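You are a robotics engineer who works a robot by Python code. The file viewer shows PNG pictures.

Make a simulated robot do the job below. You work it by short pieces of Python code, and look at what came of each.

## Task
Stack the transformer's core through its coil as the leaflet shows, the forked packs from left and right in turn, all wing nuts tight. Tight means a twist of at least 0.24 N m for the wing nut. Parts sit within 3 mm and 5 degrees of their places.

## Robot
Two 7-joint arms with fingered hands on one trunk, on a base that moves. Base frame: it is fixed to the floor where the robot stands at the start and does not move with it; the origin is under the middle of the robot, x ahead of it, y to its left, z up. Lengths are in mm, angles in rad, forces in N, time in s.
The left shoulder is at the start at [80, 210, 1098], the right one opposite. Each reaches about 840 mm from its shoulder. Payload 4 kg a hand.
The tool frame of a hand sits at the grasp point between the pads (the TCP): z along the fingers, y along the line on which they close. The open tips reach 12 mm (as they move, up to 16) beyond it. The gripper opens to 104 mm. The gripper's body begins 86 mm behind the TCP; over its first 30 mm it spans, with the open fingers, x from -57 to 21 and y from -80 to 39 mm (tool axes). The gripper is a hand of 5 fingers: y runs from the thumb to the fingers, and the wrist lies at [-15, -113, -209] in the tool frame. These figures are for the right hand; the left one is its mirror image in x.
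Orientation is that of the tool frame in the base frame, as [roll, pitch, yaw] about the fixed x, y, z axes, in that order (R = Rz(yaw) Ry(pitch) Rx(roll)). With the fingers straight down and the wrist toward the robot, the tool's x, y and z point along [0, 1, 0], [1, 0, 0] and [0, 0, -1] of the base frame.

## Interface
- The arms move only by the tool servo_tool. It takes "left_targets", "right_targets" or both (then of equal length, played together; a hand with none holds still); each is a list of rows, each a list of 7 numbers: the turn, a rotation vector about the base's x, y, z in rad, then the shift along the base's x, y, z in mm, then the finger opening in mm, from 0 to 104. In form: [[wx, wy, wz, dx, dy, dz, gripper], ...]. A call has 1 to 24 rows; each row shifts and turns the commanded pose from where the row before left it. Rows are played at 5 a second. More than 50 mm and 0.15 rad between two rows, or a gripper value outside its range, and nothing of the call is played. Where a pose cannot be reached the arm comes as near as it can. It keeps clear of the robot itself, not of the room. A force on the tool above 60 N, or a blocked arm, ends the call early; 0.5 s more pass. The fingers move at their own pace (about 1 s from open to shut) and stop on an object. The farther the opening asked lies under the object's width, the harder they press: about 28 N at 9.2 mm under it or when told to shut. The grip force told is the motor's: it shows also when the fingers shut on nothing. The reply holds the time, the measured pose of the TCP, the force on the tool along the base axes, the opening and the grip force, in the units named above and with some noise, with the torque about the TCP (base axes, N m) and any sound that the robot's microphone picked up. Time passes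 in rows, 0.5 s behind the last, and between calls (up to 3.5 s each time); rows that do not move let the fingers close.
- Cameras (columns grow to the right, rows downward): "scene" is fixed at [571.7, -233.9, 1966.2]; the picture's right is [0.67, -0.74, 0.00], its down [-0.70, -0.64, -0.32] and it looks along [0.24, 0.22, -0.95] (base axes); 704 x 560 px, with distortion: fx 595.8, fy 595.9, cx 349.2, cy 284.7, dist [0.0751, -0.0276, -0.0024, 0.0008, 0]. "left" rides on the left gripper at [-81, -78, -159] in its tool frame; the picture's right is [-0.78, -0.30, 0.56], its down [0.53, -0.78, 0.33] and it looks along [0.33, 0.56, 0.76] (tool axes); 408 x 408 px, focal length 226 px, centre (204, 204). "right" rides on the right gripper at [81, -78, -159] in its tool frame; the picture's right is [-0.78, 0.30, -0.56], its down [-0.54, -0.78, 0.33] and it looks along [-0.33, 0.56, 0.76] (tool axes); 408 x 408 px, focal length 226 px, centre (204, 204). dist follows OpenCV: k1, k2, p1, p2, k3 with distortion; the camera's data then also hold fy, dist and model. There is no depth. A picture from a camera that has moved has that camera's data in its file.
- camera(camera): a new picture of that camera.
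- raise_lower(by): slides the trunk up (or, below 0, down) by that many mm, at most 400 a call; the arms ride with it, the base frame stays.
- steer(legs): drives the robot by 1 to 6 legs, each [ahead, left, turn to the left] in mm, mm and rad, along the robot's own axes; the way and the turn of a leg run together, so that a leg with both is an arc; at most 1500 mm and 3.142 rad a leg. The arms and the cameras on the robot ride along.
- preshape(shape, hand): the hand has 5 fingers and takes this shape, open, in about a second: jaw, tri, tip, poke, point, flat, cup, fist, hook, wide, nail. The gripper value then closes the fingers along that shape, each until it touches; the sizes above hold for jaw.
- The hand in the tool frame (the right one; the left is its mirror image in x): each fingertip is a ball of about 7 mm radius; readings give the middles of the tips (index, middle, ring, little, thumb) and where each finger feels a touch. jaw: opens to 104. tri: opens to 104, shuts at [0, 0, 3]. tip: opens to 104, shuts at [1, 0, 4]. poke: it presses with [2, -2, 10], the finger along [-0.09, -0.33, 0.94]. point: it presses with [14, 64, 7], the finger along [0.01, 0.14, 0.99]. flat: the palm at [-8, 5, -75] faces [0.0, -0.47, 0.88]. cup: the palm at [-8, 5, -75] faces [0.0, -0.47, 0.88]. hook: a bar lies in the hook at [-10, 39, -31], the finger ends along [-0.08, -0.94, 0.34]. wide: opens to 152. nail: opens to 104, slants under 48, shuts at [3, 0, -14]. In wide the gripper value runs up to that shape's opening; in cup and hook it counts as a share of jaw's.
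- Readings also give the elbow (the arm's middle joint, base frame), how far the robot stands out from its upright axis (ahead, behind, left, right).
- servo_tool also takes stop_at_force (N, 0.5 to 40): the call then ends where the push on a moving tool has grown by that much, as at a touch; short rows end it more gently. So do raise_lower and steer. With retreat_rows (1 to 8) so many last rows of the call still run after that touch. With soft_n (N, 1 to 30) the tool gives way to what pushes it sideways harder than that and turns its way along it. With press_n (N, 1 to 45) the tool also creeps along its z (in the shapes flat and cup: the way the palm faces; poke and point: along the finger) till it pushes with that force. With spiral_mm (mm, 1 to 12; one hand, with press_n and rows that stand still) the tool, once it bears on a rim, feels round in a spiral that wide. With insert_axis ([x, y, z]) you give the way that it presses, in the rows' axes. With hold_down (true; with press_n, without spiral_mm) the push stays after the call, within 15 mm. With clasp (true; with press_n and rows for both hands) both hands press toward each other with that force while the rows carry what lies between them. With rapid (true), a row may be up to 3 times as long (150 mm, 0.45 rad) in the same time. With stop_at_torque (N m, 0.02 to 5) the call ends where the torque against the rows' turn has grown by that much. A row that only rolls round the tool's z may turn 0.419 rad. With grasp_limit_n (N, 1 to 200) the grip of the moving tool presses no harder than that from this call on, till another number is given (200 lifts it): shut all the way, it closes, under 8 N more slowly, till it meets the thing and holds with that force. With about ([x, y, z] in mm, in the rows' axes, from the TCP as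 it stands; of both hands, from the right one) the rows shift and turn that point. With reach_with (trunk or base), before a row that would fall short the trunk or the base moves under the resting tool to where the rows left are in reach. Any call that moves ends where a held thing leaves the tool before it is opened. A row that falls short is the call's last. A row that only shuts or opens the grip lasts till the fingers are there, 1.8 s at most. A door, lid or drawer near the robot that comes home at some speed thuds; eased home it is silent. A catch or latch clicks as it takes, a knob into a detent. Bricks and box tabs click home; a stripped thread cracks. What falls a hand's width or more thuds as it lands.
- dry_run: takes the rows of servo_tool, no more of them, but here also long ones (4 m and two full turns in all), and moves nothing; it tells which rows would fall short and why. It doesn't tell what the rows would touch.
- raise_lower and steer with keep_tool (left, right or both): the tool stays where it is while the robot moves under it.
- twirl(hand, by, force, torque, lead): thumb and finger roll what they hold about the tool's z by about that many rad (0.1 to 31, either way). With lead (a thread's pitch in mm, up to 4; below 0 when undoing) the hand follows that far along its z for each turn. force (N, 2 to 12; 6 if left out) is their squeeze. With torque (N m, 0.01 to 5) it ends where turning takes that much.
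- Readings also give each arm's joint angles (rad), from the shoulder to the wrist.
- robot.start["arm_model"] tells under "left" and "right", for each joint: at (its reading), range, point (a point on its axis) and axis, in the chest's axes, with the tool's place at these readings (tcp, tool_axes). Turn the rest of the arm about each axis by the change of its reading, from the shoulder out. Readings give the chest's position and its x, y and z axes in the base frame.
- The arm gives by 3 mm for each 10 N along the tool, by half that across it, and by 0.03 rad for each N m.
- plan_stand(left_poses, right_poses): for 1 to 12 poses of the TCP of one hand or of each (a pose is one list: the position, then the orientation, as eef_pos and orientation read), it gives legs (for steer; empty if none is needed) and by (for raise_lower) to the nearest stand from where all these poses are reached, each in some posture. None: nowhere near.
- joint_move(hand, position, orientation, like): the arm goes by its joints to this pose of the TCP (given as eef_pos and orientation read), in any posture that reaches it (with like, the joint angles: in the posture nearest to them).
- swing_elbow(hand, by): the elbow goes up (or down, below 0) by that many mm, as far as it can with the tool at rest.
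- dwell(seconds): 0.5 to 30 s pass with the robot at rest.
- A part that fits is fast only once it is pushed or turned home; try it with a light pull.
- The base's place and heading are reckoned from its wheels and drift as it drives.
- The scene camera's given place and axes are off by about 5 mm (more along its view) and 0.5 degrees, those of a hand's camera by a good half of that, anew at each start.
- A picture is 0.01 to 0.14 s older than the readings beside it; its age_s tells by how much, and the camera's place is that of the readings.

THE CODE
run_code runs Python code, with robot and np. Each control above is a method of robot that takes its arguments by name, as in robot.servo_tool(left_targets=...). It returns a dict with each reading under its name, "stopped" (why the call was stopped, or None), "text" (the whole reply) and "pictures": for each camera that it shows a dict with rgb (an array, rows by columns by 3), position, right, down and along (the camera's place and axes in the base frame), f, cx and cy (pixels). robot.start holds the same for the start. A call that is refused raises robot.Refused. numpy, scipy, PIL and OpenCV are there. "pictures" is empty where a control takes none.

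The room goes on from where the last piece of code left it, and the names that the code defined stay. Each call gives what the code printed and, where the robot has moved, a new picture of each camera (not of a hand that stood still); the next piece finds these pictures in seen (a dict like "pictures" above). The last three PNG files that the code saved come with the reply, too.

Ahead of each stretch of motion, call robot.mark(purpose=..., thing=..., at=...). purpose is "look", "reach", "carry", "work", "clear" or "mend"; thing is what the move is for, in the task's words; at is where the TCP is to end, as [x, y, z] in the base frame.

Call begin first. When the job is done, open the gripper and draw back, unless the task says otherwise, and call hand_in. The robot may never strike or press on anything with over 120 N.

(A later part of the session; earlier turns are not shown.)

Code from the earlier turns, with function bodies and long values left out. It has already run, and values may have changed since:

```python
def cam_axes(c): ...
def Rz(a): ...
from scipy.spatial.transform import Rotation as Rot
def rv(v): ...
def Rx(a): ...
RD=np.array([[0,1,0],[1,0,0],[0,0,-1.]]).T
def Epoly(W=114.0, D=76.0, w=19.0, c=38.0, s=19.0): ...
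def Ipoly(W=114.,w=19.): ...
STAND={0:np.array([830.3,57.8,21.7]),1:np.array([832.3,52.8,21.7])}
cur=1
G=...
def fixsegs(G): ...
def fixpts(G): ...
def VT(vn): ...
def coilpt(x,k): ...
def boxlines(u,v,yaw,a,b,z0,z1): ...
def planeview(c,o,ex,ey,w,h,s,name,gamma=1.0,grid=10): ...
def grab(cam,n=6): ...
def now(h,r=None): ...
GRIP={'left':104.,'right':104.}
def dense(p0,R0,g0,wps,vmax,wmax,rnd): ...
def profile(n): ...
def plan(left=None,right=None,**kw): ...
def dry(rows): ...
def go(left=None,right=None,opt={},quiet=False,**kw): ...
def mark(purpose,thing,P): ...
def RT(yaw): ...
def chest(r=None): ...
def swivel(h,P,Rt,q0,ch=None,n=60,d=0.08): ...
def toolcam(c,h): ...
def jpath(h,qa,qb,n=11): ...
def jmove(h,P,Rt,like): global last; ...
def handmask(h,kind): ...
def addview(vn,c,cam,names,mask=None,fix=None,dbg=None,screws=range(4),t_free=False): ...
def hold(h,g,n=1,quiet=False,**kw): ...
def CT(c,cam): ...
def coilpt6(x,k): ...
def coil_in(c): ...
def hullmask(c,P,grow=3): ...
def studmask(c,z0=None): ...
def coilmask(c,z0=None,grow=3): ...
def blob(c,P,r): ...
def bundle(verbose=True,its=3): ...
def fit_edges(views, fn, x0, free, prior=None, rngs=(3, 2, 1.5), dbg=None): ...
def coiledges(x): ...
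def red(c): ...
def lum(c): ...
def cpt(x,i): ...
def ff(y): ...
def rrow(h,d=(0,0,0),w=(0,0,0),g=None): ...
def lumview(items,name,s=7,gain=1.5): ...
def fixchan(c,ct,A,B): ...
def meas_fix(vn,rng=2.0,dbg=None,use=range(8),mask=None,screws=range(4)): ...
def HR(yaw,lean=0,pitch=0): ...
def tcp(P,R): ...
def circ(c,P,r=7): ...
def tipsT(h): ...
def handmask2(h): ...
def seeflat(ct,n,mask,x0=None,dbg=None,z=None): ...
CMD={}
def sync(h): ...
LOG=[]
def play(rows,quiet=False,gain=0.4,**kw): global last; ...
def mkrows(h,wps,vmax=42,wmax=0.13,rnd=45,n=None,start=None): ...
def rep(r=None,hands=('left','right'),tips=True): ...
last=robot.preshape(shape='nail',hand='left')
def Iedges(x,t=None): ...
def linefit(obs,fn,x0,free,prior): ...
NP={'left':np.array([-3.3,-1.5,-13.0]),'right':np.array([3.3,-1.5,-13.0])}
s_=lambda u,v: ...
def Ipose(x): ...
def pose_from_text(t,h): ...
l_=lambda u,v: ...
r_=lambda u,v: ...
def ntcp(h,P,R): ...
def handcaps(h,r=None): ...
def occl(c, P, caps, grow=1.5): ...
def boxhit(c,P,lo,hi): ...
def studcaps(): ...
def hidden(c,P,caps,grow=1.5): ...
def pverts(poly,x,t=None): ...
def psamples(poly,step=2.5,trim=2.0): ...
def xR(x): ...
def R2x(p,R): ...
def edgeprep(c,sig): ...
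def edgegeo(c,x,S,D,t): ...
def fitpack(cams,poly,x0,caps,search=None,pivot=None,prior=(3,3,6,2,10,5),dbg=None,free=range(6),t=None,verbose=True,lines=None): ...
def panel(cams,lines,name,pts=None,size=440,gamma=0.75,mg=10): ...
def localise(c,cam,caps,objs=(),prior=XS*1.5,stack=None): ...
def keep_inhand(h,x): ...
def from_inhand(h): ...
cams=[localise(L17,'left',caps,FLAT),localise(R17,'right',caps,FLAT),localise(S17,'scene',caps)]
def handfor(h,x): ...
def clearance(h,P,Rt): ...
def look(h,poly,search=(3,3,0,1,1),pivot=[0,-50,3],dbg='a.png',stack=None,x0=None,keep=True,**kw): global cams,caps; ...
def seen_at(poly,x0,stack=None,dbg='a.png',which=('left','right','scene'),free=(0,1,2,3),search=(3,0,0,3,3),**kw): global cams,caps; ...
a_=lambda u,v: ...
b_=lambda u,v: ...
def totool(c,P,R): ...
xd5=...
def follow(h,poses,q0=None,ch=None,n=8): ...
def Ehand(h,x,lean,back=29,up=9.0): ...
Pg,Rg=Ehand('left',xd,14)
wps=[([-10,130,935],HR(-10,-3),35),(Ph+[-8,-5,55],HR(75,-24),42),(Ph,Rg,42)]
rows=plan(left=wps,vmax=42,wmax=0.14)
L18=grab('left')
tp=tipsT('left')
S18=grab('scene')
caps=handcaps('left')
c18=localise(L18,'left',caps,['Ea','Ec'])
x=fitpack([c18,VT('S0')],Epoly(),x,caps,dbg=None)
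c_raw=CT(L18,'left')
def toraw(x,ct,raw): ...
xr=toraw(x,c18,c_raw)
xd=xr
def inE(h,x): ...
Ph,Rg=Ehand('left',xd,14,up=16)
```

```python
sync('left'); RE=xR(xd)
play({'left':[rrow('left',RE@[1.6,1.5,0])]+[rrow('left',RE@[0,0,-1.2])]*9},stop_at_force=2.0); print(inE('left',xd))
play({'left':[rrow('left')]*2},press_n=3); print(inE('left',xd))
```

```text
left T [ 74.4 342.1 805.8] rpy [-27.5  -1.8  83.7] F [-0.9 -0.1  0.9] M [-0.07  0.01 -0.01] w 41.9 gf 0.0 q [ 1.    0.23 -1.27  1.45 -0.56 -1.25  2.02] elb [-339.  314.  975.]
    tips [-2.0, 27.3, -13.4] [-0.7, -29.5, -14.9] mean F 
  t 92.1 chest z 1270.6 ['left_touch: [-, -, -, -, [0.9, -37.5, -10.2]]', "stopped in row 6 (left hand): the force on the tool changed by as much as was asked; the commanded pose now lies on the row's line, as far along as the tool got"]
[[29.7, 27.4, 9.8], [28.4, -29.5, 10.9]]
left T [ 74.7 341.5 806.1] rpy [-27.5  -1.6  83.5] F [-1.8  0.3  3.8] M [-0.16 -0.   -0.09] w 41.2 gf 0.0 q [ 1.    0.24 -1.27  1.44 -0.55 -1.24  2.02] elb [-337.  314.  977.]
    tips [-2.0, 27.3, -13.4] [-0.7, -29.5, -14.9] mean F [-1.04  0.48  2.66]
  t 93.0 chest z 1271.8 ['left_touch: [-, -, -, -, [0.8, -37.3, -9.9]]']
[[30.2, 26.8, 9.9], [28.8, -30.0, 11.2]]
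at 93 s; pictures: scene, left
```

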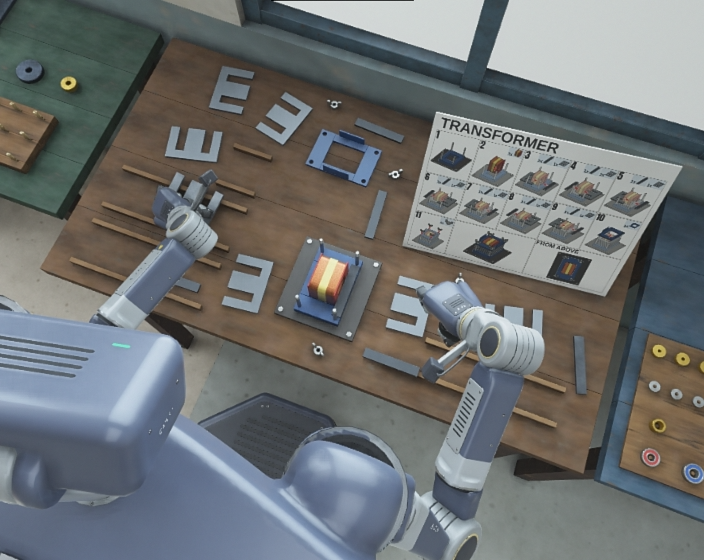

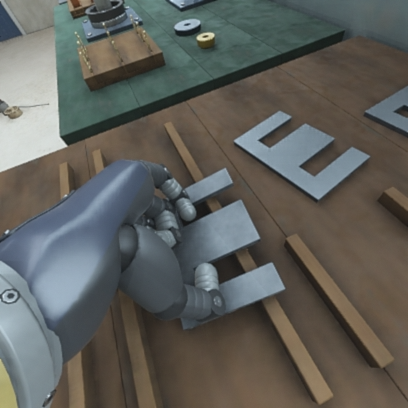

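```python
play({'left':[rrow('left',g=37)]*3},press_n=3,grasp_limit_n=6); print(inE('left',xd))
play({'left':[rrow('left',g=20)]*1},press_n=3,grasp_limit_n=7); print(inE('left',xd))
```

```text
left T [ 74.7 342.2 805.6] rpy [-27.5  -1.7  83.6] F [-0.9  1.   2.6] M [-0.1   0.03 -0.05] w 37.6 gf 0.1 q [ 1.    0.24 -1.27  1.44 -0.56 -1.24  2.02] elb [-337.  314.  977.]
    tips [-2.3, 26.2, -14.1] [-1.3, -26.1, -14.8] mean F [-0.65  0.55  1.84]
  t 94.0 chest z 1271.7 ['left_touch: [-, -, -, -, [1.5, -37.6, -10.1]]']
[[30.1, 26.4, 10.3], [29.2, -25.9, 10.7]]
left T [ 74.6 341.9 805.6] rpy [-27.5  -1.7  83.7] F [-0.7  0.8  2.4] M [-0.02 -0.02  0.  ] w 33.0 gf 7.0 q [ 1.    0.24 -1.27  1.44 -0.56 -1.25  2.02] elb [-337.  314.  977.]
    tips [-2.1, 22.8, -13.4] [-2.5, -25.1, -14.5] mean F 
  t 95.1 chest z 1271.7 ['left_touch: [[0.7, 19.4, -8.4], -, -, -, [2.0, -20.6, -7.7]]']
[[30.1, 22.7, 9.6], [30.5, -25.2, 10.7]]
at 95 s; pictures: scene, left
```

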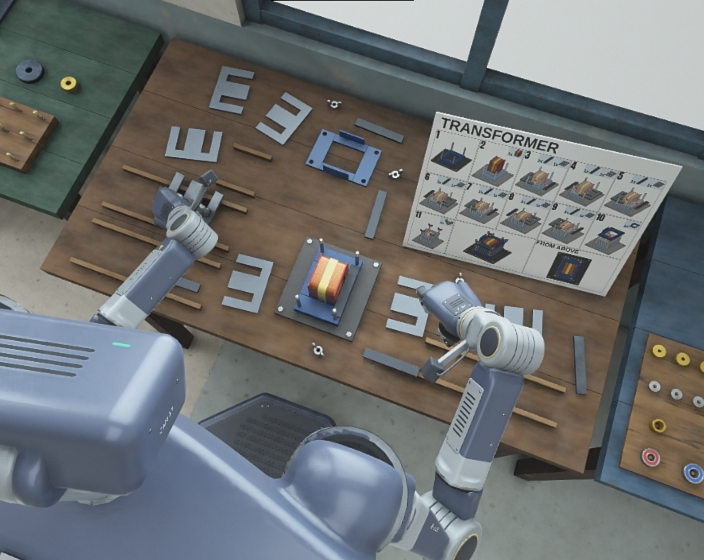

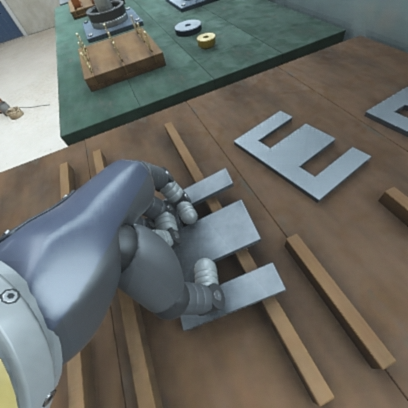

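```python
keep_inhand('left',xd)
mark('carry','forked pack',[0,48,822])
play({'left':[rrow('left',g=20),rrow('left',g=20)]+[rrow('left',(-0.5,0,d),g=20) for d in(3,5,6)]+[rrow('left',g=20)]*3},grasp_limit_n=16)
def look1(h,poly,search=(2,3,3,1,1),pivot=[29,0,3],dbg='a.png',size=440,**kw):
    global cams,caps
    caps=handcaps('left')+handcaps('right')+studcaps(); cams=[CT(grab(h,4),h)]; x0=from_inhand(h)
    x=fitpack(cams,poly,x0,caps,search=search,pivot=pivot,dbg=dbg,**kw); print('  was',x0.round(1)); keep_inhand(h,x); return x
xe=look1('left',Epoly(),search=(2,6,9,1,1)); print(inE('left',xe))
```

```text
track err left [ 0.1  0.8 -1.3] [ 0.06  0.05 -0.03]
left T [ 73.2 342.7 818.3] rpy [-27.4  -1.8  83.7] F [-0.2  0.2 -2.3] M [0. 0. 0.] w 30.8 gf 15.8 q [ 1.01  0.22 -1.26  1.49 -0.56 -1.27  1.98] elb [-343.  312.  974.]
    tips [-1.4, 22.3, -12.7] [-2.3, -25.0, -14.7] mean F [-0.15  0.14 -2.38]
  t 96.9 chest z 1271.4 ['left_touch: [[2.6, 18.2, -8.1], -, -, -, [2.3, -19.7, -6.8]]']
fit [ 38.17 344.77  -5.47 822.53   1.03   5.62] n [125] rms 0.37 sd [0.3 0.2 0.3 0.9 0.6 0.8]
  was [ 42.  346.6  -7.1 814.8   1.8 -13.5]
[[29.9, 23.5, 10.9], [29.0, -23.8, 12.4]]
at 97 s; pictures: scene, left, a.png
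```

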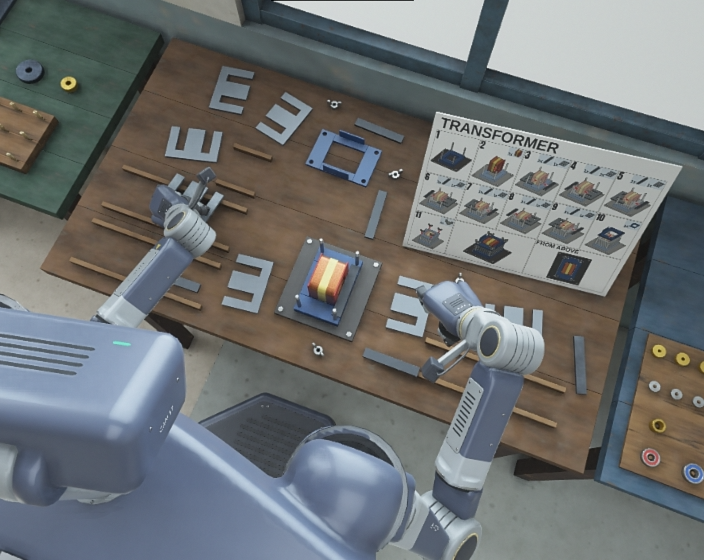

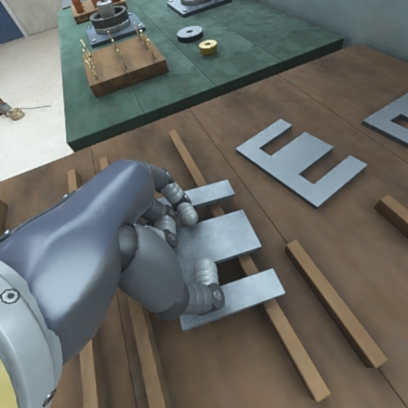

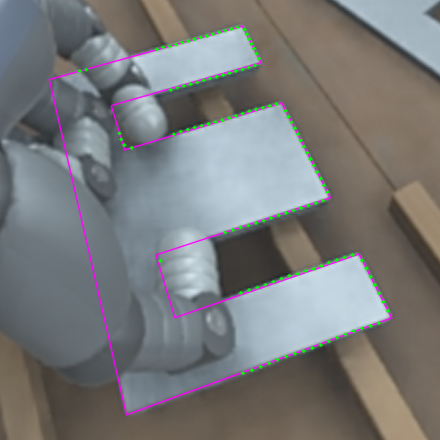

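```python
play({'left':[rrow('left',(0,0,d),g=20) for d in(4,5,5)]+[rrow('left',g=20)]*3},grasp_limit_n=16)
xe=look1('left',Epoly(),search=(2,6,12,1,1)); print(inE('left',xe))
```

```text
track err left [-0.3  1.7 -0.3] [ 0.03  0.03 -0.02]
left T [ 72.8 343.9 832.8] rpy [-27.4  -1.8  83.7] F [-0.2 -0.3 -3.2] M [ 0.06  0.03 -0.02] w 30.2 gf 15.4 q [ 1.    0.23 -1.25  1.53 -0.54 -1.31  1.95] elb [-339.  312.  976.]
    tips [-1.4, 22.3, -12.7] [-1.8, -24.2, -13.4] mean F [ 0.39 -0.08 -2.65]
  t 98.2 chest z 1271.4 ['left_touch: [[3.3, 19.2, -7.4], [17.7, 24.1, -25.0], -, -, [2.0, -19.4, -6.9]]']
fit [ 39.88 344.54  -5.3  843.34   1.68  18.55] n [129] rms 0.34 sd [0.5 0.2 0.4 0.9 0.6 0.9]
  was [ 37.8 346.   -5.5 837.    1.    5.6]
[[26.5, 24.7, 10.3], [26.0, -21.8, 10.9]]
at 98 s; pictures: scene, left, a.png
```

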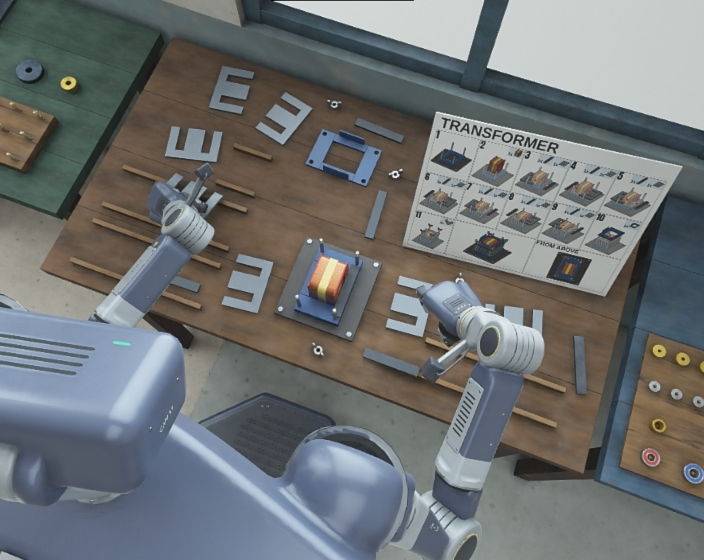

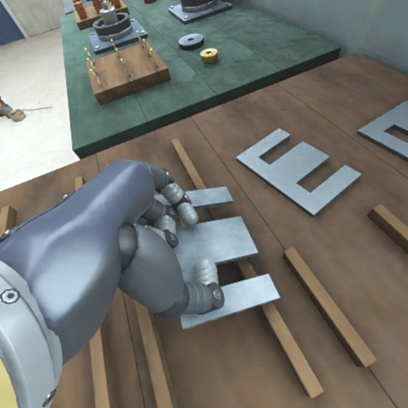

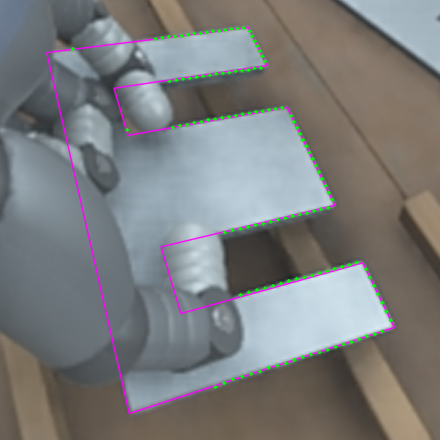

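```python
def play(rows,quiet=False,gain=None,**kw):
    global last
    n=len(next(iter(rows.values()))); k=int(np.ceil(n/24)); m=int(np.ceil(n/k)); Z=Rz(-np.radians(STAND[cur][2]))
    for i in range(0,n,m):
        last=robot.servo_tool(**{h+'_targets':r[i:i+m] for h,r in rows.items()},**kw); LOG.append((rows,kw,last['text']))
        for h,r in rows.items():
            GRIP[h]=r[i:i+m][-1][6]; p,R=CMD[h]
            for x in r[i:i+m]: p=p+Z@np.array(x[3:6]); R=rv(Z@np.array(x[:3]))@R
            pm,Rm=now(h); tail=sum(np.linalg.norm(x[3:6])+150*np.linalg.norm(x[:3]) for x in r[i:i+m][-3:]); g=gain if gain is not None else (0.5 if tail<15 else 0.15)
            if last['stopped'] or 'press_n' in kw or 'soft_n' in kw or np.linalg.norm(pm-p)>9: g=1
            if not quiet and g<1: print('  track err',h,(pm-p).round(1),np.degrees(Rot.from_matrix(Rm@R.T).as_rotvec()).round(2))
            CMD[h]=(p+g*(pm-p),rv(g*Rot.from_matrix(Rm@R.T).as_rotvec())@R)
        if last['stopped']: break
    if not quiet: rep(hands=list(rows))
    return last
ZL=lambda k:G['zb']+0.3+6.0*(k-1)
xa=xe.copy(); xa[3]+=25; xa[5]=10
xb=np.array([5,190,-75,860,0,3.]); xc=np.array([0,128,-90,ZL(1)+3,0,0.])
wps=[(*handfor('left',x),20) for x in(xa,xb,xc)]
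print([np.round(w[0]) for w in wps])
rows=plan(left=wps,vmax=28,wmax=0.11,rnd=30); t=dry(rows)
```

```text
[array([ 74., 344., 863.]), array([ 16., 157., 859.]), array([  2.,  93., 831.])]
17 rows; dry: every row is in reach
left fingertips at the last pose, as now bent (base frame): [[821.0, 158.0, 841.0], [784.0, 186.0, 865.0], [776.0, 201.0, 857.0], [771.0, 212.0, 853.0], [777.0, 142.0, 841.0]]
at 98 s; pictures: scene
```

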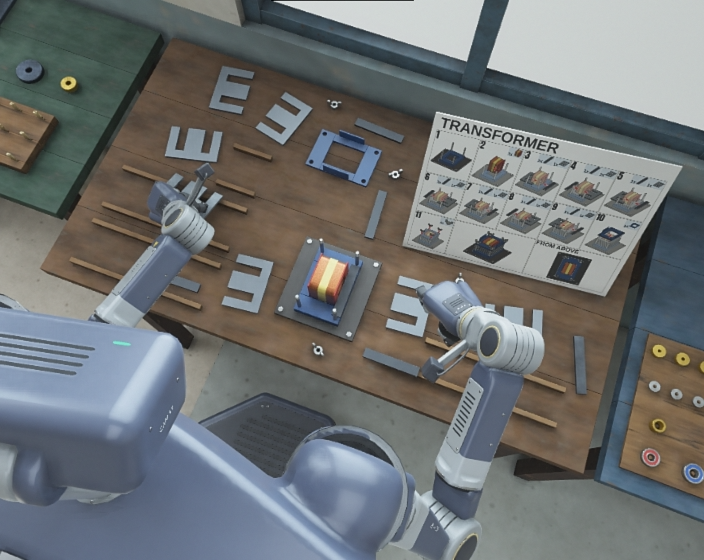

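```python
play(rows)
FLAT=['Ea','Eb','Ec','Ee','Ef','Eg','I2','I3','I4','I6']
xe=look('left',Epoly(),search=(3,3,3,1,1),pivot=[26,0,3]); print(pverts(Epoly(),xe)[1][[1,5,6,10]].round(1),inE('left',xe))
```

```text
track err left [ 0.5 -2.5 -0.3] [-0.1  -0.23 -0.04]
left T [  3.   91.  830.2] rpy [-46.1  -0.5  -0.5] F [ 0.1  0.1 -3.1] M [-0.02  0.03  0.04] w 30.2 gf 16.0 q [ 0.62 -0.14 -0.52  1.58  0.85 -0.93 -0.2 ] elb [-411.  225.  976.]
    tips [-1.4, 22.3, -12.7] [-1.8, -24.2, -13.4] mean F 
  t 102.0 chest z 1271.4 ['left_touch: [[3.1, 19.6, -7.0], [17.1, 23.6, -25.3], -, -, [2.3, -18.9, -6.8]]']
 loc left [-0.54 -1.73  0.4   0.09 -0.14  0.21] [226, 59, 111, 71, 76, 21] 2 cost 19.8
 loc right [ 0.32 -0.31  0.97  0.01  0.02 -0.14] [233, 233, 115, 142, 233, 141, 71, 104, 44] 3 cost 17.7
fit [  1.6  125.74 -89.88 830.34   0.75   2.43] n [123, 57, 149] rms 0.34 sd [0.2 0.1 0.2 0.5 0.2 0.5]
  was [  0.6 125.5 -90.  829.7   0.2  -0.1]
[[-55.2  49.7 826.4]
 [-17.2  49.8 826.9]
 [ 20.8  49.8 827.4]
 [ 58.7  49.9 827.9]] [[26.4, 23.7, 10.7], [25.7, -22.8, 11.6]]
at 102 s; pictures: scene, left, a.png
```

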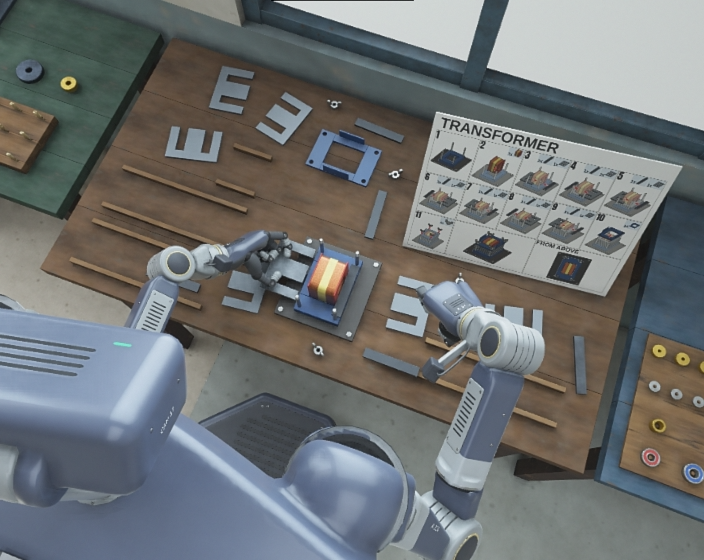

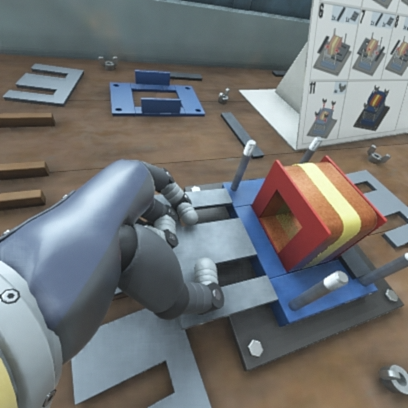

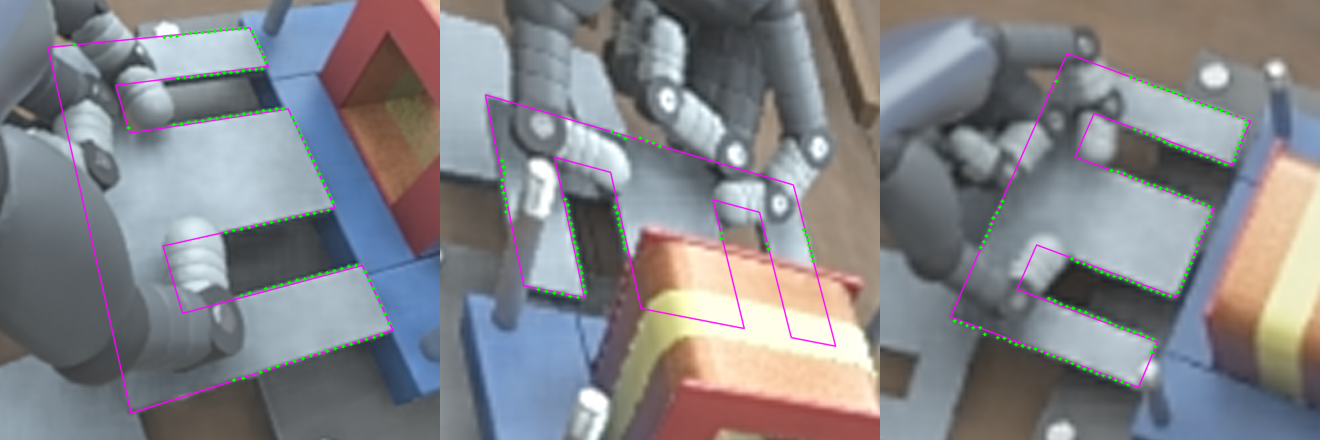

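```python
def shiftpack(h,x_now,targets,g=None,**kw):
    # move the held pack from its measured pose through target poses, relative to the measured hand pose
    return go(**{h:[(*handfor(h,x),g) for x in targets]},**kw)
xa=np.array([0.3,124,-90,ZL(1)+3.5,0,0.5]); xb=xa.copy(); xb[1]=66
go(left=[(*handfor('left',xa),20)],vmax=3,wmax=0.03,quiet=True)
go(left=[(*handfor('left',xb),20)],vmax=5,opt=dict(stop_at_force=3))
xe=look('left',Epoly(),search=(2,1.5,3,1,1),pivot=[26,0,3]); print(pverts(Epoly(),xe)[1][[1,5,6,10]].round(1),inE('left',xe))
```

```text
track err left [-0.7 -0.2 -1. ] [ 0.05  0.29 -0.32]
left T [  0.9  31.1 830.7] rpy [-48.    0.5  -0.9] F [ 0.3 -0.2 -2.6] M [ 0.02 -0.01 -0.04] w 30.2 gf 15.9 q [ 0.53 -0.12 -0.65  1.55  0.78 -0.77 -0.02] elb [-408.  233.  971.]
    tips [-1.4, 22.3, -12.7] [-1.8, -24.2, -13.4] mean F 
  t 106.4 chest z 1271.4 ['left_touch: [[2.6, 19.2, -6.9], [17.0, 23.9, -25.7], -, -, [2.0, -19.2, -7.4]]']
 loc left [-0.81 -0.79  1.74  0.09 -0.19  0.17] [81, 16, 233, 56, 78, 102, 4] 2 cost 24.2
 loc right [ 0.34 -0.26  1.07  0.02  0.03 -0.14] [233, 233, 115, 137, 233, 141, 69, 104, 44] 3 cost 17.9
fit [  1.48  65.94 -90.73 829.93  -0.78   0.58] n [18, 26, 54] rms 0.17 sd [0.4 0.3 0.4 0.7 0.4 0.8]
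  was [ -0.2  65.9 -90.3 829.7  -0.3   0.6]
[[-56.5  -9.3 829.9]
 [-18.5  -9.8 829.4]
 [ 19.5 -10.3 828.9]
 [ 57.5 -10.8 828.4]] [[26.3, 22.2, 10.7], [25.9, -24.3, 11.2]]
at 106 s; pictures: scene, left, a.png
```

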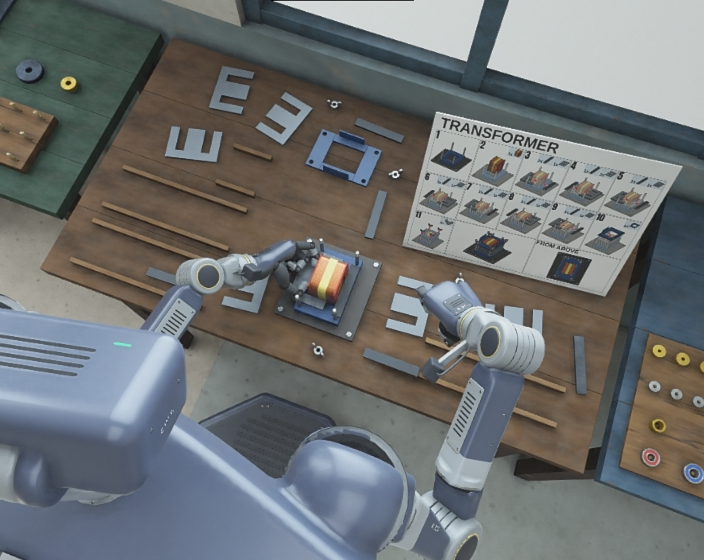

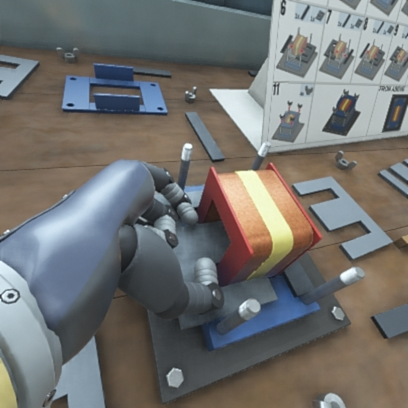

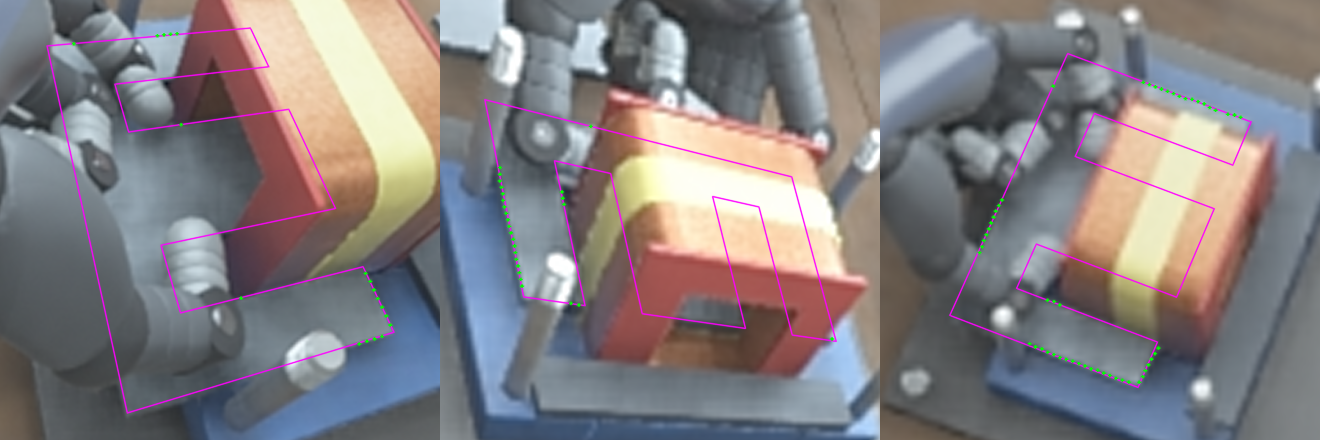

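```python
play({'left':[rrow('left',(-0.5,0,-1.2))]+[rrow('left',(0,0,-1.0))]*4},stop_at_force=2.0)
play({'left':[rrow('left',g=40)]}); print(tipsT('left')[[0,4]].round(1))
P,Rt=CMD['left']; BALL=np.array([-2.2,-0.4,-13.8]); b=P+Rt@BALL; Rn=HR(0,-40)
mark('work','forked pack',np.array([0,54,ZL(1)+4])-Rn@BALL)
go(left=[(P+[0,2,8],None,40),(np.array([0,76,b[2]+8])-Rn@BALL,Rn,40),(np.array([0,77,ZL(1)+4])-Rn@BALL,Rn,40)],vmax=12,rnd=5)
print(tipsT('left')[[0,4]].round(1))
x=seen_at(Epoly(),[0.5,66,-90,ZL(1),0,0],search=(2,0,0,2,2))
```

```text
left T [ -0.8  31.3 827.7] rpy [-48.    0.4  -0.8] F [ 0.1  0.9 -1.9] M [-0.01 -0.04  0.03] w 30.0 gf 15.7 q [ 0.52 -0.12 -0.65  1.54  0.79 -0.76 -0.03] elb [-408.  233.  971.]
    tips [-1.4, 22.3, -12.7] [-1.8, -24.2, -13.4] mean F 
  t 108.0 chest z 1271.4 ['left_touch: [[3.0, 18.3, -6.7], -, -, -, [2.4, -20.2, -6.9]]', "stopped in row 5 (left hand): the force on the tool changed by as much as was asked; the commanded pose now lies on the row's line, as far along as the tool got"]
  track err left [ 0.6 -0.4  0.2] [0.   0.   0.11]
left T [ -0.2  30.9 827.9] rpy [-48.    0.4  -0.7] F [-0.4 -0.4  0.8] M [ 0.02 -0.01  0.  ] w 40.0 gf 0.1 q [ 0.52 -0.12 -0.65  1.55  0.78 -0.77 -0.02] elb [-408.  233.  971.]
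    tips [-2.1, 27.4, -12.9] [-1.8, -28.2, -15.4] mean F [-0.03 -0.2  -0.59]
  t 109.3 chest z 1271.5 ['left_touch: [-, [18.2, 29.4, -24.9], -, -, -]']
[[ 27.4  38.7 837.9]
 [-28.2  41.5 839.7]]
  track err left [ 1.9 -0.9  1.8] [ 0.01 -0.42  0.25]
left T [  2.3  69.  820.9] rpy [-40.   -0.4   0.3] F [ 0.2  0.1 -0.2] M [ 0.02 -0.01 -0.03] w 40.1 gf 0.0 q [ 0.54 -0.15 -0.59  1.61  0.64 -0.82 -0.03] elb [-416.  227.  976.]
    tips [-2.1, 27.4, -12.9] [-1.8, -28.2, -15.4] mean F 
  t 111.1 chest z 1271.4 []
[[ 29.6  75.8 832.3]
 [-26.   77.3 833.6]]
 loc left [-1.4  -0.48  0.77  0.14 -0.18  0.19] [213, 38, 127, 76, 97, 7] 2 cost 19.3
 loc right [ 0.34 -0.27  1.05  0.01  0.03 -0.14] [233, 233, 115, 138, 233, 141, 71, 104, 44] 3 cost 18.1
fit [  0.07  65.21 -89.74 827.12   0.     0.  ] n [135, 46, 138] rms 0.28 sd [0.1 0.1 0.1 0.2]
at 111 s; pictures: scene, left, a.png
```

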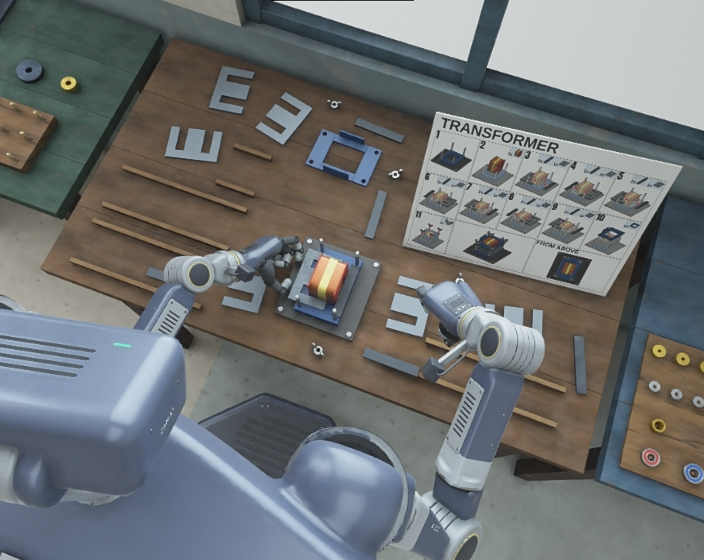

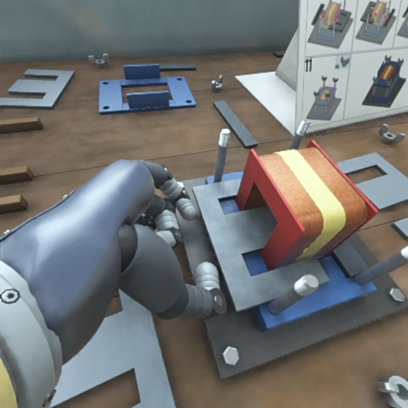

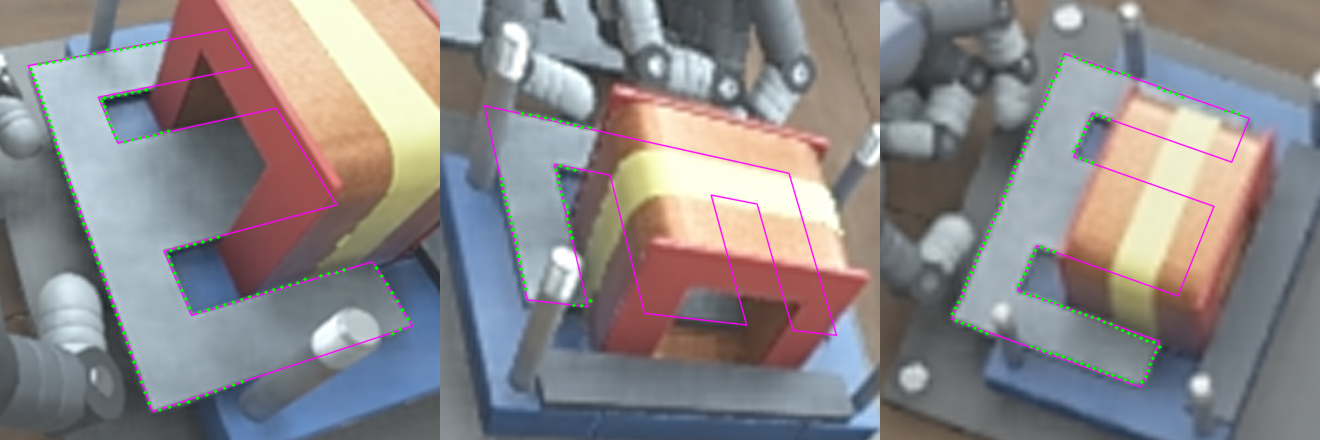

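```python
Rn=HR(-1,-40)
go(left=[(np.array([0,71,ZL(1)+3])-Rn@BALL,Rn,40),(np.array([0,53.6,ZL(1)+3])-Rn@BALL,Rn,40)],vmax=3.5,rnd=2,opt=dict(stop_at_force=4.5)); print(tipsT('left')[[0,4]].round(1))
x=seen_at(Epoly(),[0,47.5,-90,ZL(1),0,0],search=(2,0,0,2,3))
xI=fitpack(cams,Ipoly(),[-1,-38,-90,ZL(1),0,0],caps,search=(2,0,0,1,2),free=(0,1,2))
```

```text
track err left [0.3 0.5 1.1] [ 0.   -0.29  0.23]
left T [  0.6  46.9 819.2] rpy [-40.   -0.3  -0.8] F [-0.3  1.  -0.3] M [-0.01  0.01 -0.04] w 41.1 gf 0.1 q [ 0.51 -0.13 -0.64  1.58  0.6  -0.78  0.04] elb [-410.  233.  972.]
    tips [-0.4, 26.7, -13.9] [-1.4, -27.9, -14.6] mean F 
  t 113.3 chest z 1271.4 ['left_touch: [[-5.1, 23.6, -5.8], -, -, -, [-7.2, -23.1, -7.6]]']
[[ 27.3  55.2 830.2]
 [-27.3  55.6 831.1]]
 loc left [-0.36  0.01  0.4   0.08 -0.17  0.17] [147, 30, 176, 75, 103, 16] 2 cost 32.7
 loc right [ 0.34 -0.27  1.05  0.01  0.03 -0.14] [233, 233, 115, 132, 233, 141, 70, 104, 42] 3 cost 17.5
fit [  0.22  47.4  -89.72 827.04   0.     0.  ] n [87, 70, 109] rms 0.24 sd [0.1 0.1 0.2 0.2]
fit [ -0.98 -38.   -89.57 827.13   0.     0.  ] n [11, 92, 89] rms 0.22 sd [0.3 0.1 0.2]
at 113 s; pictures: scene, left, a.png
```

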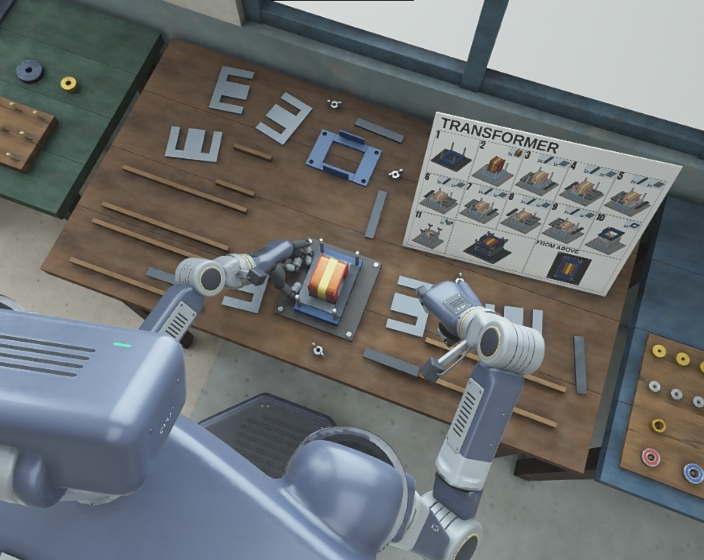

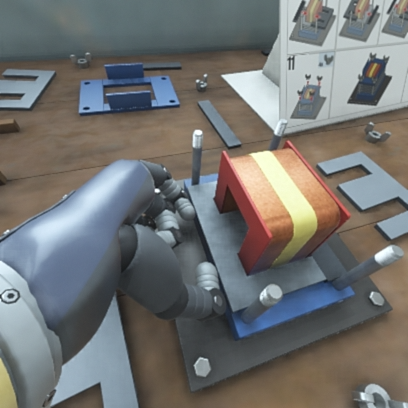

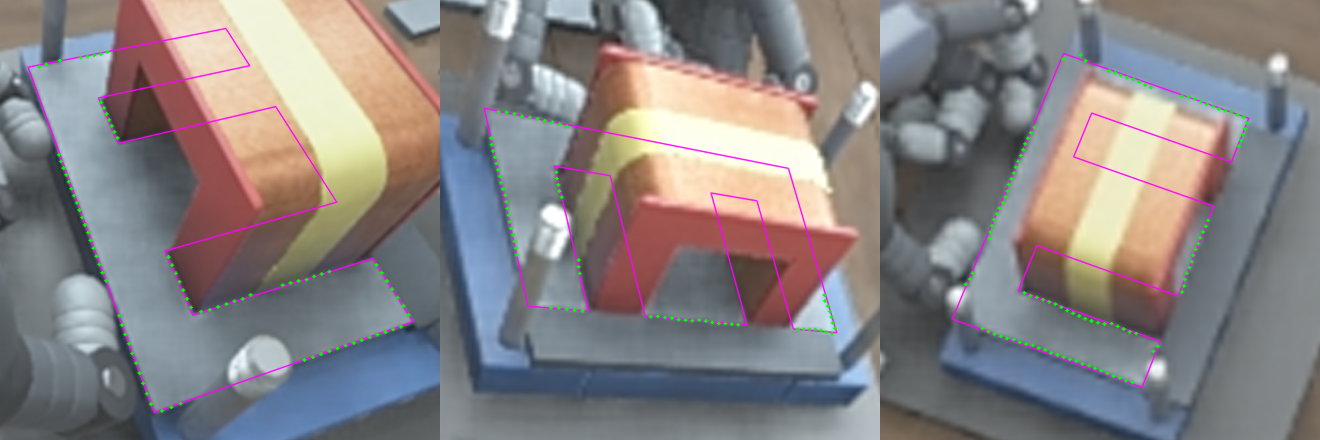

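```python
SG={'left':1,'right':-1}
def Ihand(h,x,up=7.0,off=48):
    RI=xR(x); R=RI@RD; P=RI@[0,-SG[h]*off,up]+[x[0],x[1],x[3]]
    return P-R@np.array([-2.4*SG[h],-0.5,-14.5]),R
sync('right'); GRIP['right']=29
x5=xd5.copy(); x5[5]=0; Pg,Rg=Ihand('right',x5); Ph,_=Ihand('right',x5,up=24)
PARK={'left':([-40,220,960],HR(-50)),'right':([-40,-220,960],HR(50))}
P,Rt=CMD['left']
rows=plan(left=[(P+[0,30,6],None,40),([-20,150,900],HR(-20,-20),35),(*PARK['left'],29)],right=[(Ph+[0,0,50],Rg,29),(Ph,Rg,29)],rnd=25); dry(rows)
follow('right',[(Ph,Rg),(Pg,Rg)])
```

```text
12 rows; dry: every row is in reach
left fingertips at the last pose, as now bent (base frame): [[740.0, 231.0, 974.0], [718.0, 254.0, 1007.0], [723.0, 270.0, 1016.0], [727.0, 281.0, 1022.0], [692.0, 257.0, 975.0]]
right fingertips at the last pose, as now bent (base frame): [[806.0, -85.0, 827.0], [784.0, -100.0, 861.0], [786.0, -115.0, 871.0], [789.0, -125.0, 880.0], [764.0, -101.0, 828.0]]
[-100. -124.  813.] [ 1.4  -1.06 -0.65  2.   -0.07 -0.61 -1.13] err 0.0 margin 0.09 elb [-411.   87. 1137.]
[-100. -127.  796.] [ 1.39 -1.02 -0.63  1.95 -0.03 -0.59 -1.13] err 0.0 margin 0.13 elb [-413.   80. 1125.]
at 113 s; pictures: scene
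```

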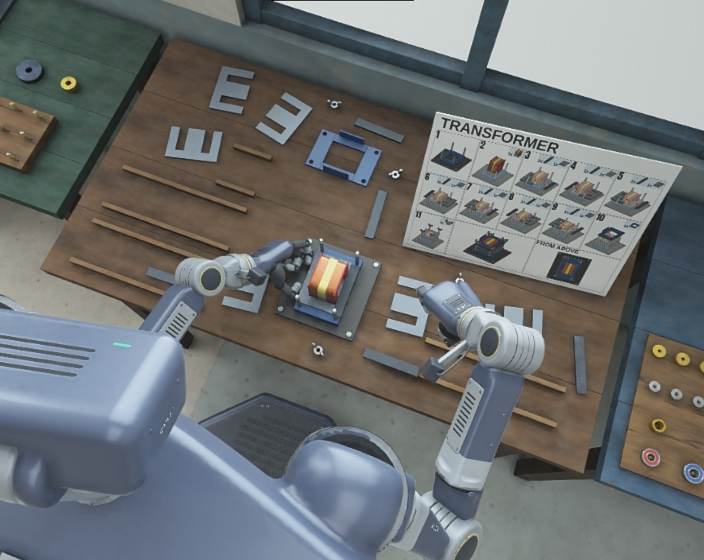

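```python
mark('reach','straight pack',Pg)
play(rows)
def seepack(h,poly,x0,free=(0,1,2),search=(2,0,0,3,3),dbg='a.png',**kw):
    global cams,caps
    caps=handcaps('left')+handcaps('right')+studcaps(); c=CT(grab(h,4),h); cams=[c]
    x=fitpack(cams,poly,x0,caps,search=search,free=free,dbg=dbg,**kw); print('  diff',(x-x0).round(1)); return x
x5=seepack('right',Ipoly(),x5); print(inE('right',x5))
```

```text
track err left [ 1.2 -0.4 -1.1] [-0.49 -0.18 -0.06]
  track err right [-2.3 -0.1  1.4] [0.19 0.2  0.07]
left T [-38.8 219.6 958.9] rpy [ -0.2  -0.5 -50.1] F [-0.5  0.1  0.2] M [-0.01 -0.02  0.  ] w 30.1 gf 0.0 q [ 0.65  0.2  -0.44  2.02  0.67 -1.79 -0.78] elb [-334.  283.  972.]
    tips [-2.0, 21.7, -13.7] [-0.9, -22.4, -14.4] mean F 
right T [-102.2 -124.3  814. ] rpy [-7.6  0.2 -1.7] F [ 0.1 -0.1 -0.3] M [0.   0.01 0.01] w 29.8 gf 0.0 q [ 1.3  -0.97 -0.67  2.   -0.13 -0.65 -0.95] elb [-437.   75. 1112.]
    tips [2.4, 23.0, -14.6] [2.5, -23.0, -14.8] mean F 
  t 117.0 chest z 1271.8 []
fit [-102.53 -169.15   -1.49  809.34   -7.74    0.13] n [23] rms 0.21 sd [0.5 0.3 0.7]
  diff [-0.6  1.5  0.3  0.   0.   0.1]
[[22.2, 46.0, 25.2], [-23.8, 46.3, 25.5]]
at 117 s; pictures: scene, right, left, a.png
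```

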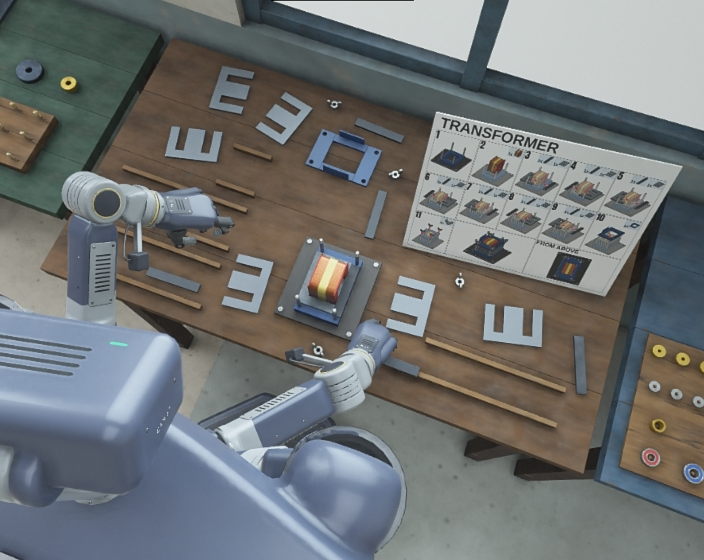

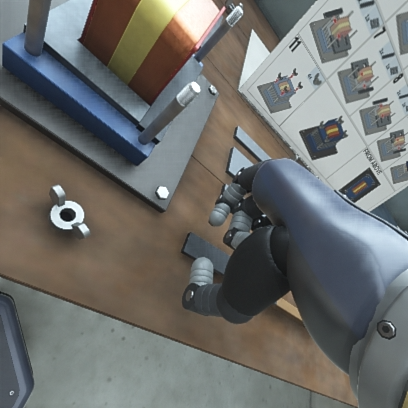

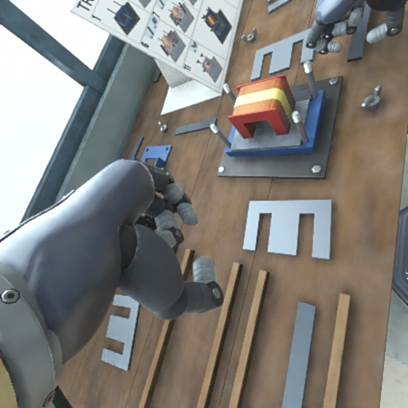

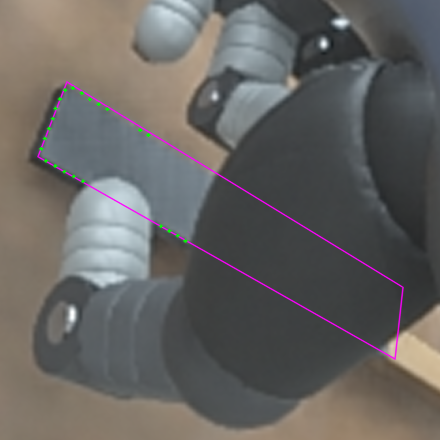

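```python
def touchdown(h,P,R,n=(0,0,1),above=5,g=None,v=7,F=2.0,steps=9):
    n=np.array(n,float); go(**{h:[(P+n*above,R,g)]},vmax=v,quiet=True)
    play({h:[rrow(h,-1.3*n)]*steps},stop_at_force=F,quiet=True)
    play({h:[rrow(h)]*2},press_n=3)
Pg,Rg=Ihand('right',x5,up=6.5,off=48.5)
Pp=np.array([46,38,850.]); Rp=Rx(np.radians(-4))@HR(90,-11)
follow('right',[(Pg+[0,0,40],Rg),([-70,-90,930],HR(25,-11)),([-48,50,915],HR(90,-11)),([-45,41,828],Rp)])
touchdown('right',Pg,Rg); print(inE('right',x5))
play({'right':[rrow('right',g=0)]},press_n=3,grasp_limit_n=6); print(inE('right',x5))
```

```text
[-101. -125.  835.] [ 1.31 -1.04 -0.7   2.07 -0.19 -0.67 -0.95] err 0.0 margin 0.12 elb [-434.   77. 1130.]
[-70 -90 930] [ 1.35 -0.93 -1.1   2.26 -0.32 -1.19 -1.15] err 0.0 margin 0.22 elb [-425.   60. 1097.]
[-48  50 915] [ 1.69 -0.67 -1.66  1.84 -0.02 -1.75 -1.7 ] err 0.0 margin 0.17 elb [-350.   12. 1033.]
[-45  41 828] [ 1.61 -0.56 -1.53  1.65  0.03 -1.51 -1.75] err 0.0 margin 0.26 elb [-366.  -15. 1015.]
right T [-101.7 -123.   794.3] rpy [-7.6  0.1 -1.8] F [ 0.6 -0.6  2.7] M [-0.   -0.06 -0.06] w 29.5 gf 0.0 q [ 1.28 -0.93 -0.64  1.93 -0.1  -0.61 -0.94] elb [-437.   63. 1101.]
    tips [2.4, 23.0, -14.6] [2.5, -23.0, -14.8] mean F [ 0.33 -0.88  1.83]
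  t 120.9 chest z 1271.8 ['right_touch: [[5.5, 18.2, -7.4], -, -, -, -]']
[[22.7, 50.0, 5.9], [-23.3, 50.3, 6.1]]
right T [-101.4 -123.5  794. ] rpy [-7.6  0.2 -1.7] F [-0.   0.2  4.3] M [ 0.02 -0.04 -0.03] w 15.0 gf 6.4 q [ 1.29 -0.92 -0.64  1.93 -0.1  -0.61 -0.94] elb [-438.   68. 1103.]
    tips [4.2, 14.5, -14.8] [2.7, -15.8, -15.4] mean F 
  t 122.4 chest z 1271.8 ['right_touch: [[2.2, 10.0, -10.4], -, -, -, [2.4, -9.6, -10.6]]']
[[14.5, 51.5, 5.7], [-15.8, 50.1, 6.4]]
at 122 s; pictures: scene, right
```

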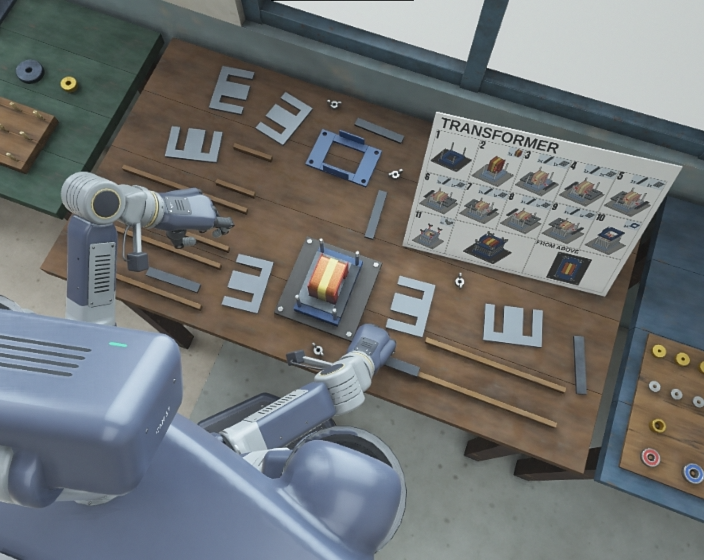

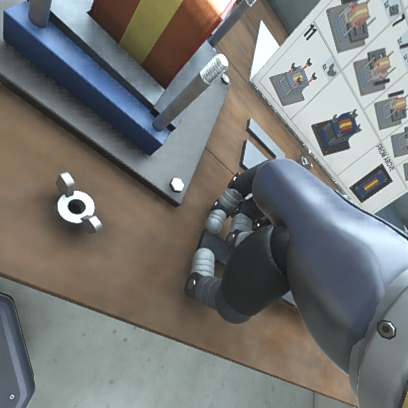

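```python
mark('mend','straight pack',CMD['right'][0]+[0,-3,0])
play({'right':[rrow('right',g=24),rrow('right',(0,-1.7,0.5),g=24),rrow('right',(0,-1.5,0),g=24)]},quiet=True)
play({'right':[rrow('right')]*2+[rrow('right',g=0)]},press_n=3,grasp_limit_n=6); print(inE('right',x5))
keep_inhand('right',x5)
mark('carry','straight pack',[-45,41,828])
play({'right':[rrow('right',g=0)]*2+[rrow('right',(0,0,d)) for d in(3,6,9,9,6)]+[rrow('right')]*2},grasp_limit_n=19)
xi=look('right',Ipoly(),search=(6,15,0,1,1),pivot=[0,48,1]); print(inE('right',xi))
```

```text
right T [-100.8 -127.9  794.4] rpy [-7.6  0.2 -1.7] F [-0.3  0.1  3.9] M [-0.02  0.01 -0.01] w 15.3 gf 6.1 q [ 1.28 -0.92 -0.64  1.93 -0.09 -0.62 -0.94] elb [-439.   61. 1097.]
    tips [2.7, 14.1, -13.9] [3.6, -15.7, -14.9] mean F [0.51 0.01 2.49]
  t 125.6 chest z 1271.8 ['right_touch: [[1.5, 10.4, -9.7], -, -, -, [1.6, -10.7, -12.4]]']
[[14.8, 45.5, 4.6], [-15.0, 46.5, 5.7]]
  track err right [-0.7  1.1 -1.3] [ 0.12  0.11 -0.01]
right T [-101.5 -126.7  826.1] rpy [-7.4  0.3 -1.7] F [-0.4  0.7 -1.7] M [ 0.    0.01 -0.01] w 11.8 gf 18.8 q [ 1.3  -0.97 -0.69  2.04 -0.16 -0.69 -0.92] elb [-436.   72. 1114.]
    tips [7.7, 12.9, -13.1] [3.0, -14.7, -15.8] mean F [ 0.46  0.13 -0.67]
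  t 127.6 chest z 1271.8 ['right_touch: [[4.6, 9.3, -8.5], -, -, -, [2.1, -9.9, -9.5]]']
 loc left [-1.68 -1.03  1.02 -0.11  0.14  0.  ] [148, 233, 202, 17, 89, 13, 72, 54] 3 cost 26.1
 loc right [-0.71 -0.66  0.59 -0.14 -0.11 -0.09] [70, 29] 2 cost 5.7
fit [ -99.68 -167.13    4.42  829.14    5.21    3.45] n [27, 18, 33] rms 0.31 sd [0.6 0.9 0.6 1.6 1.8 2.9]
  was [-103.2 -168.    -1.5  841.    -7.6    0.2]
[[14.6, 49.0, 5.4], [-13.5, 47.8, 7.2]]
at 128 s; pictures: scene, right, a.png
```

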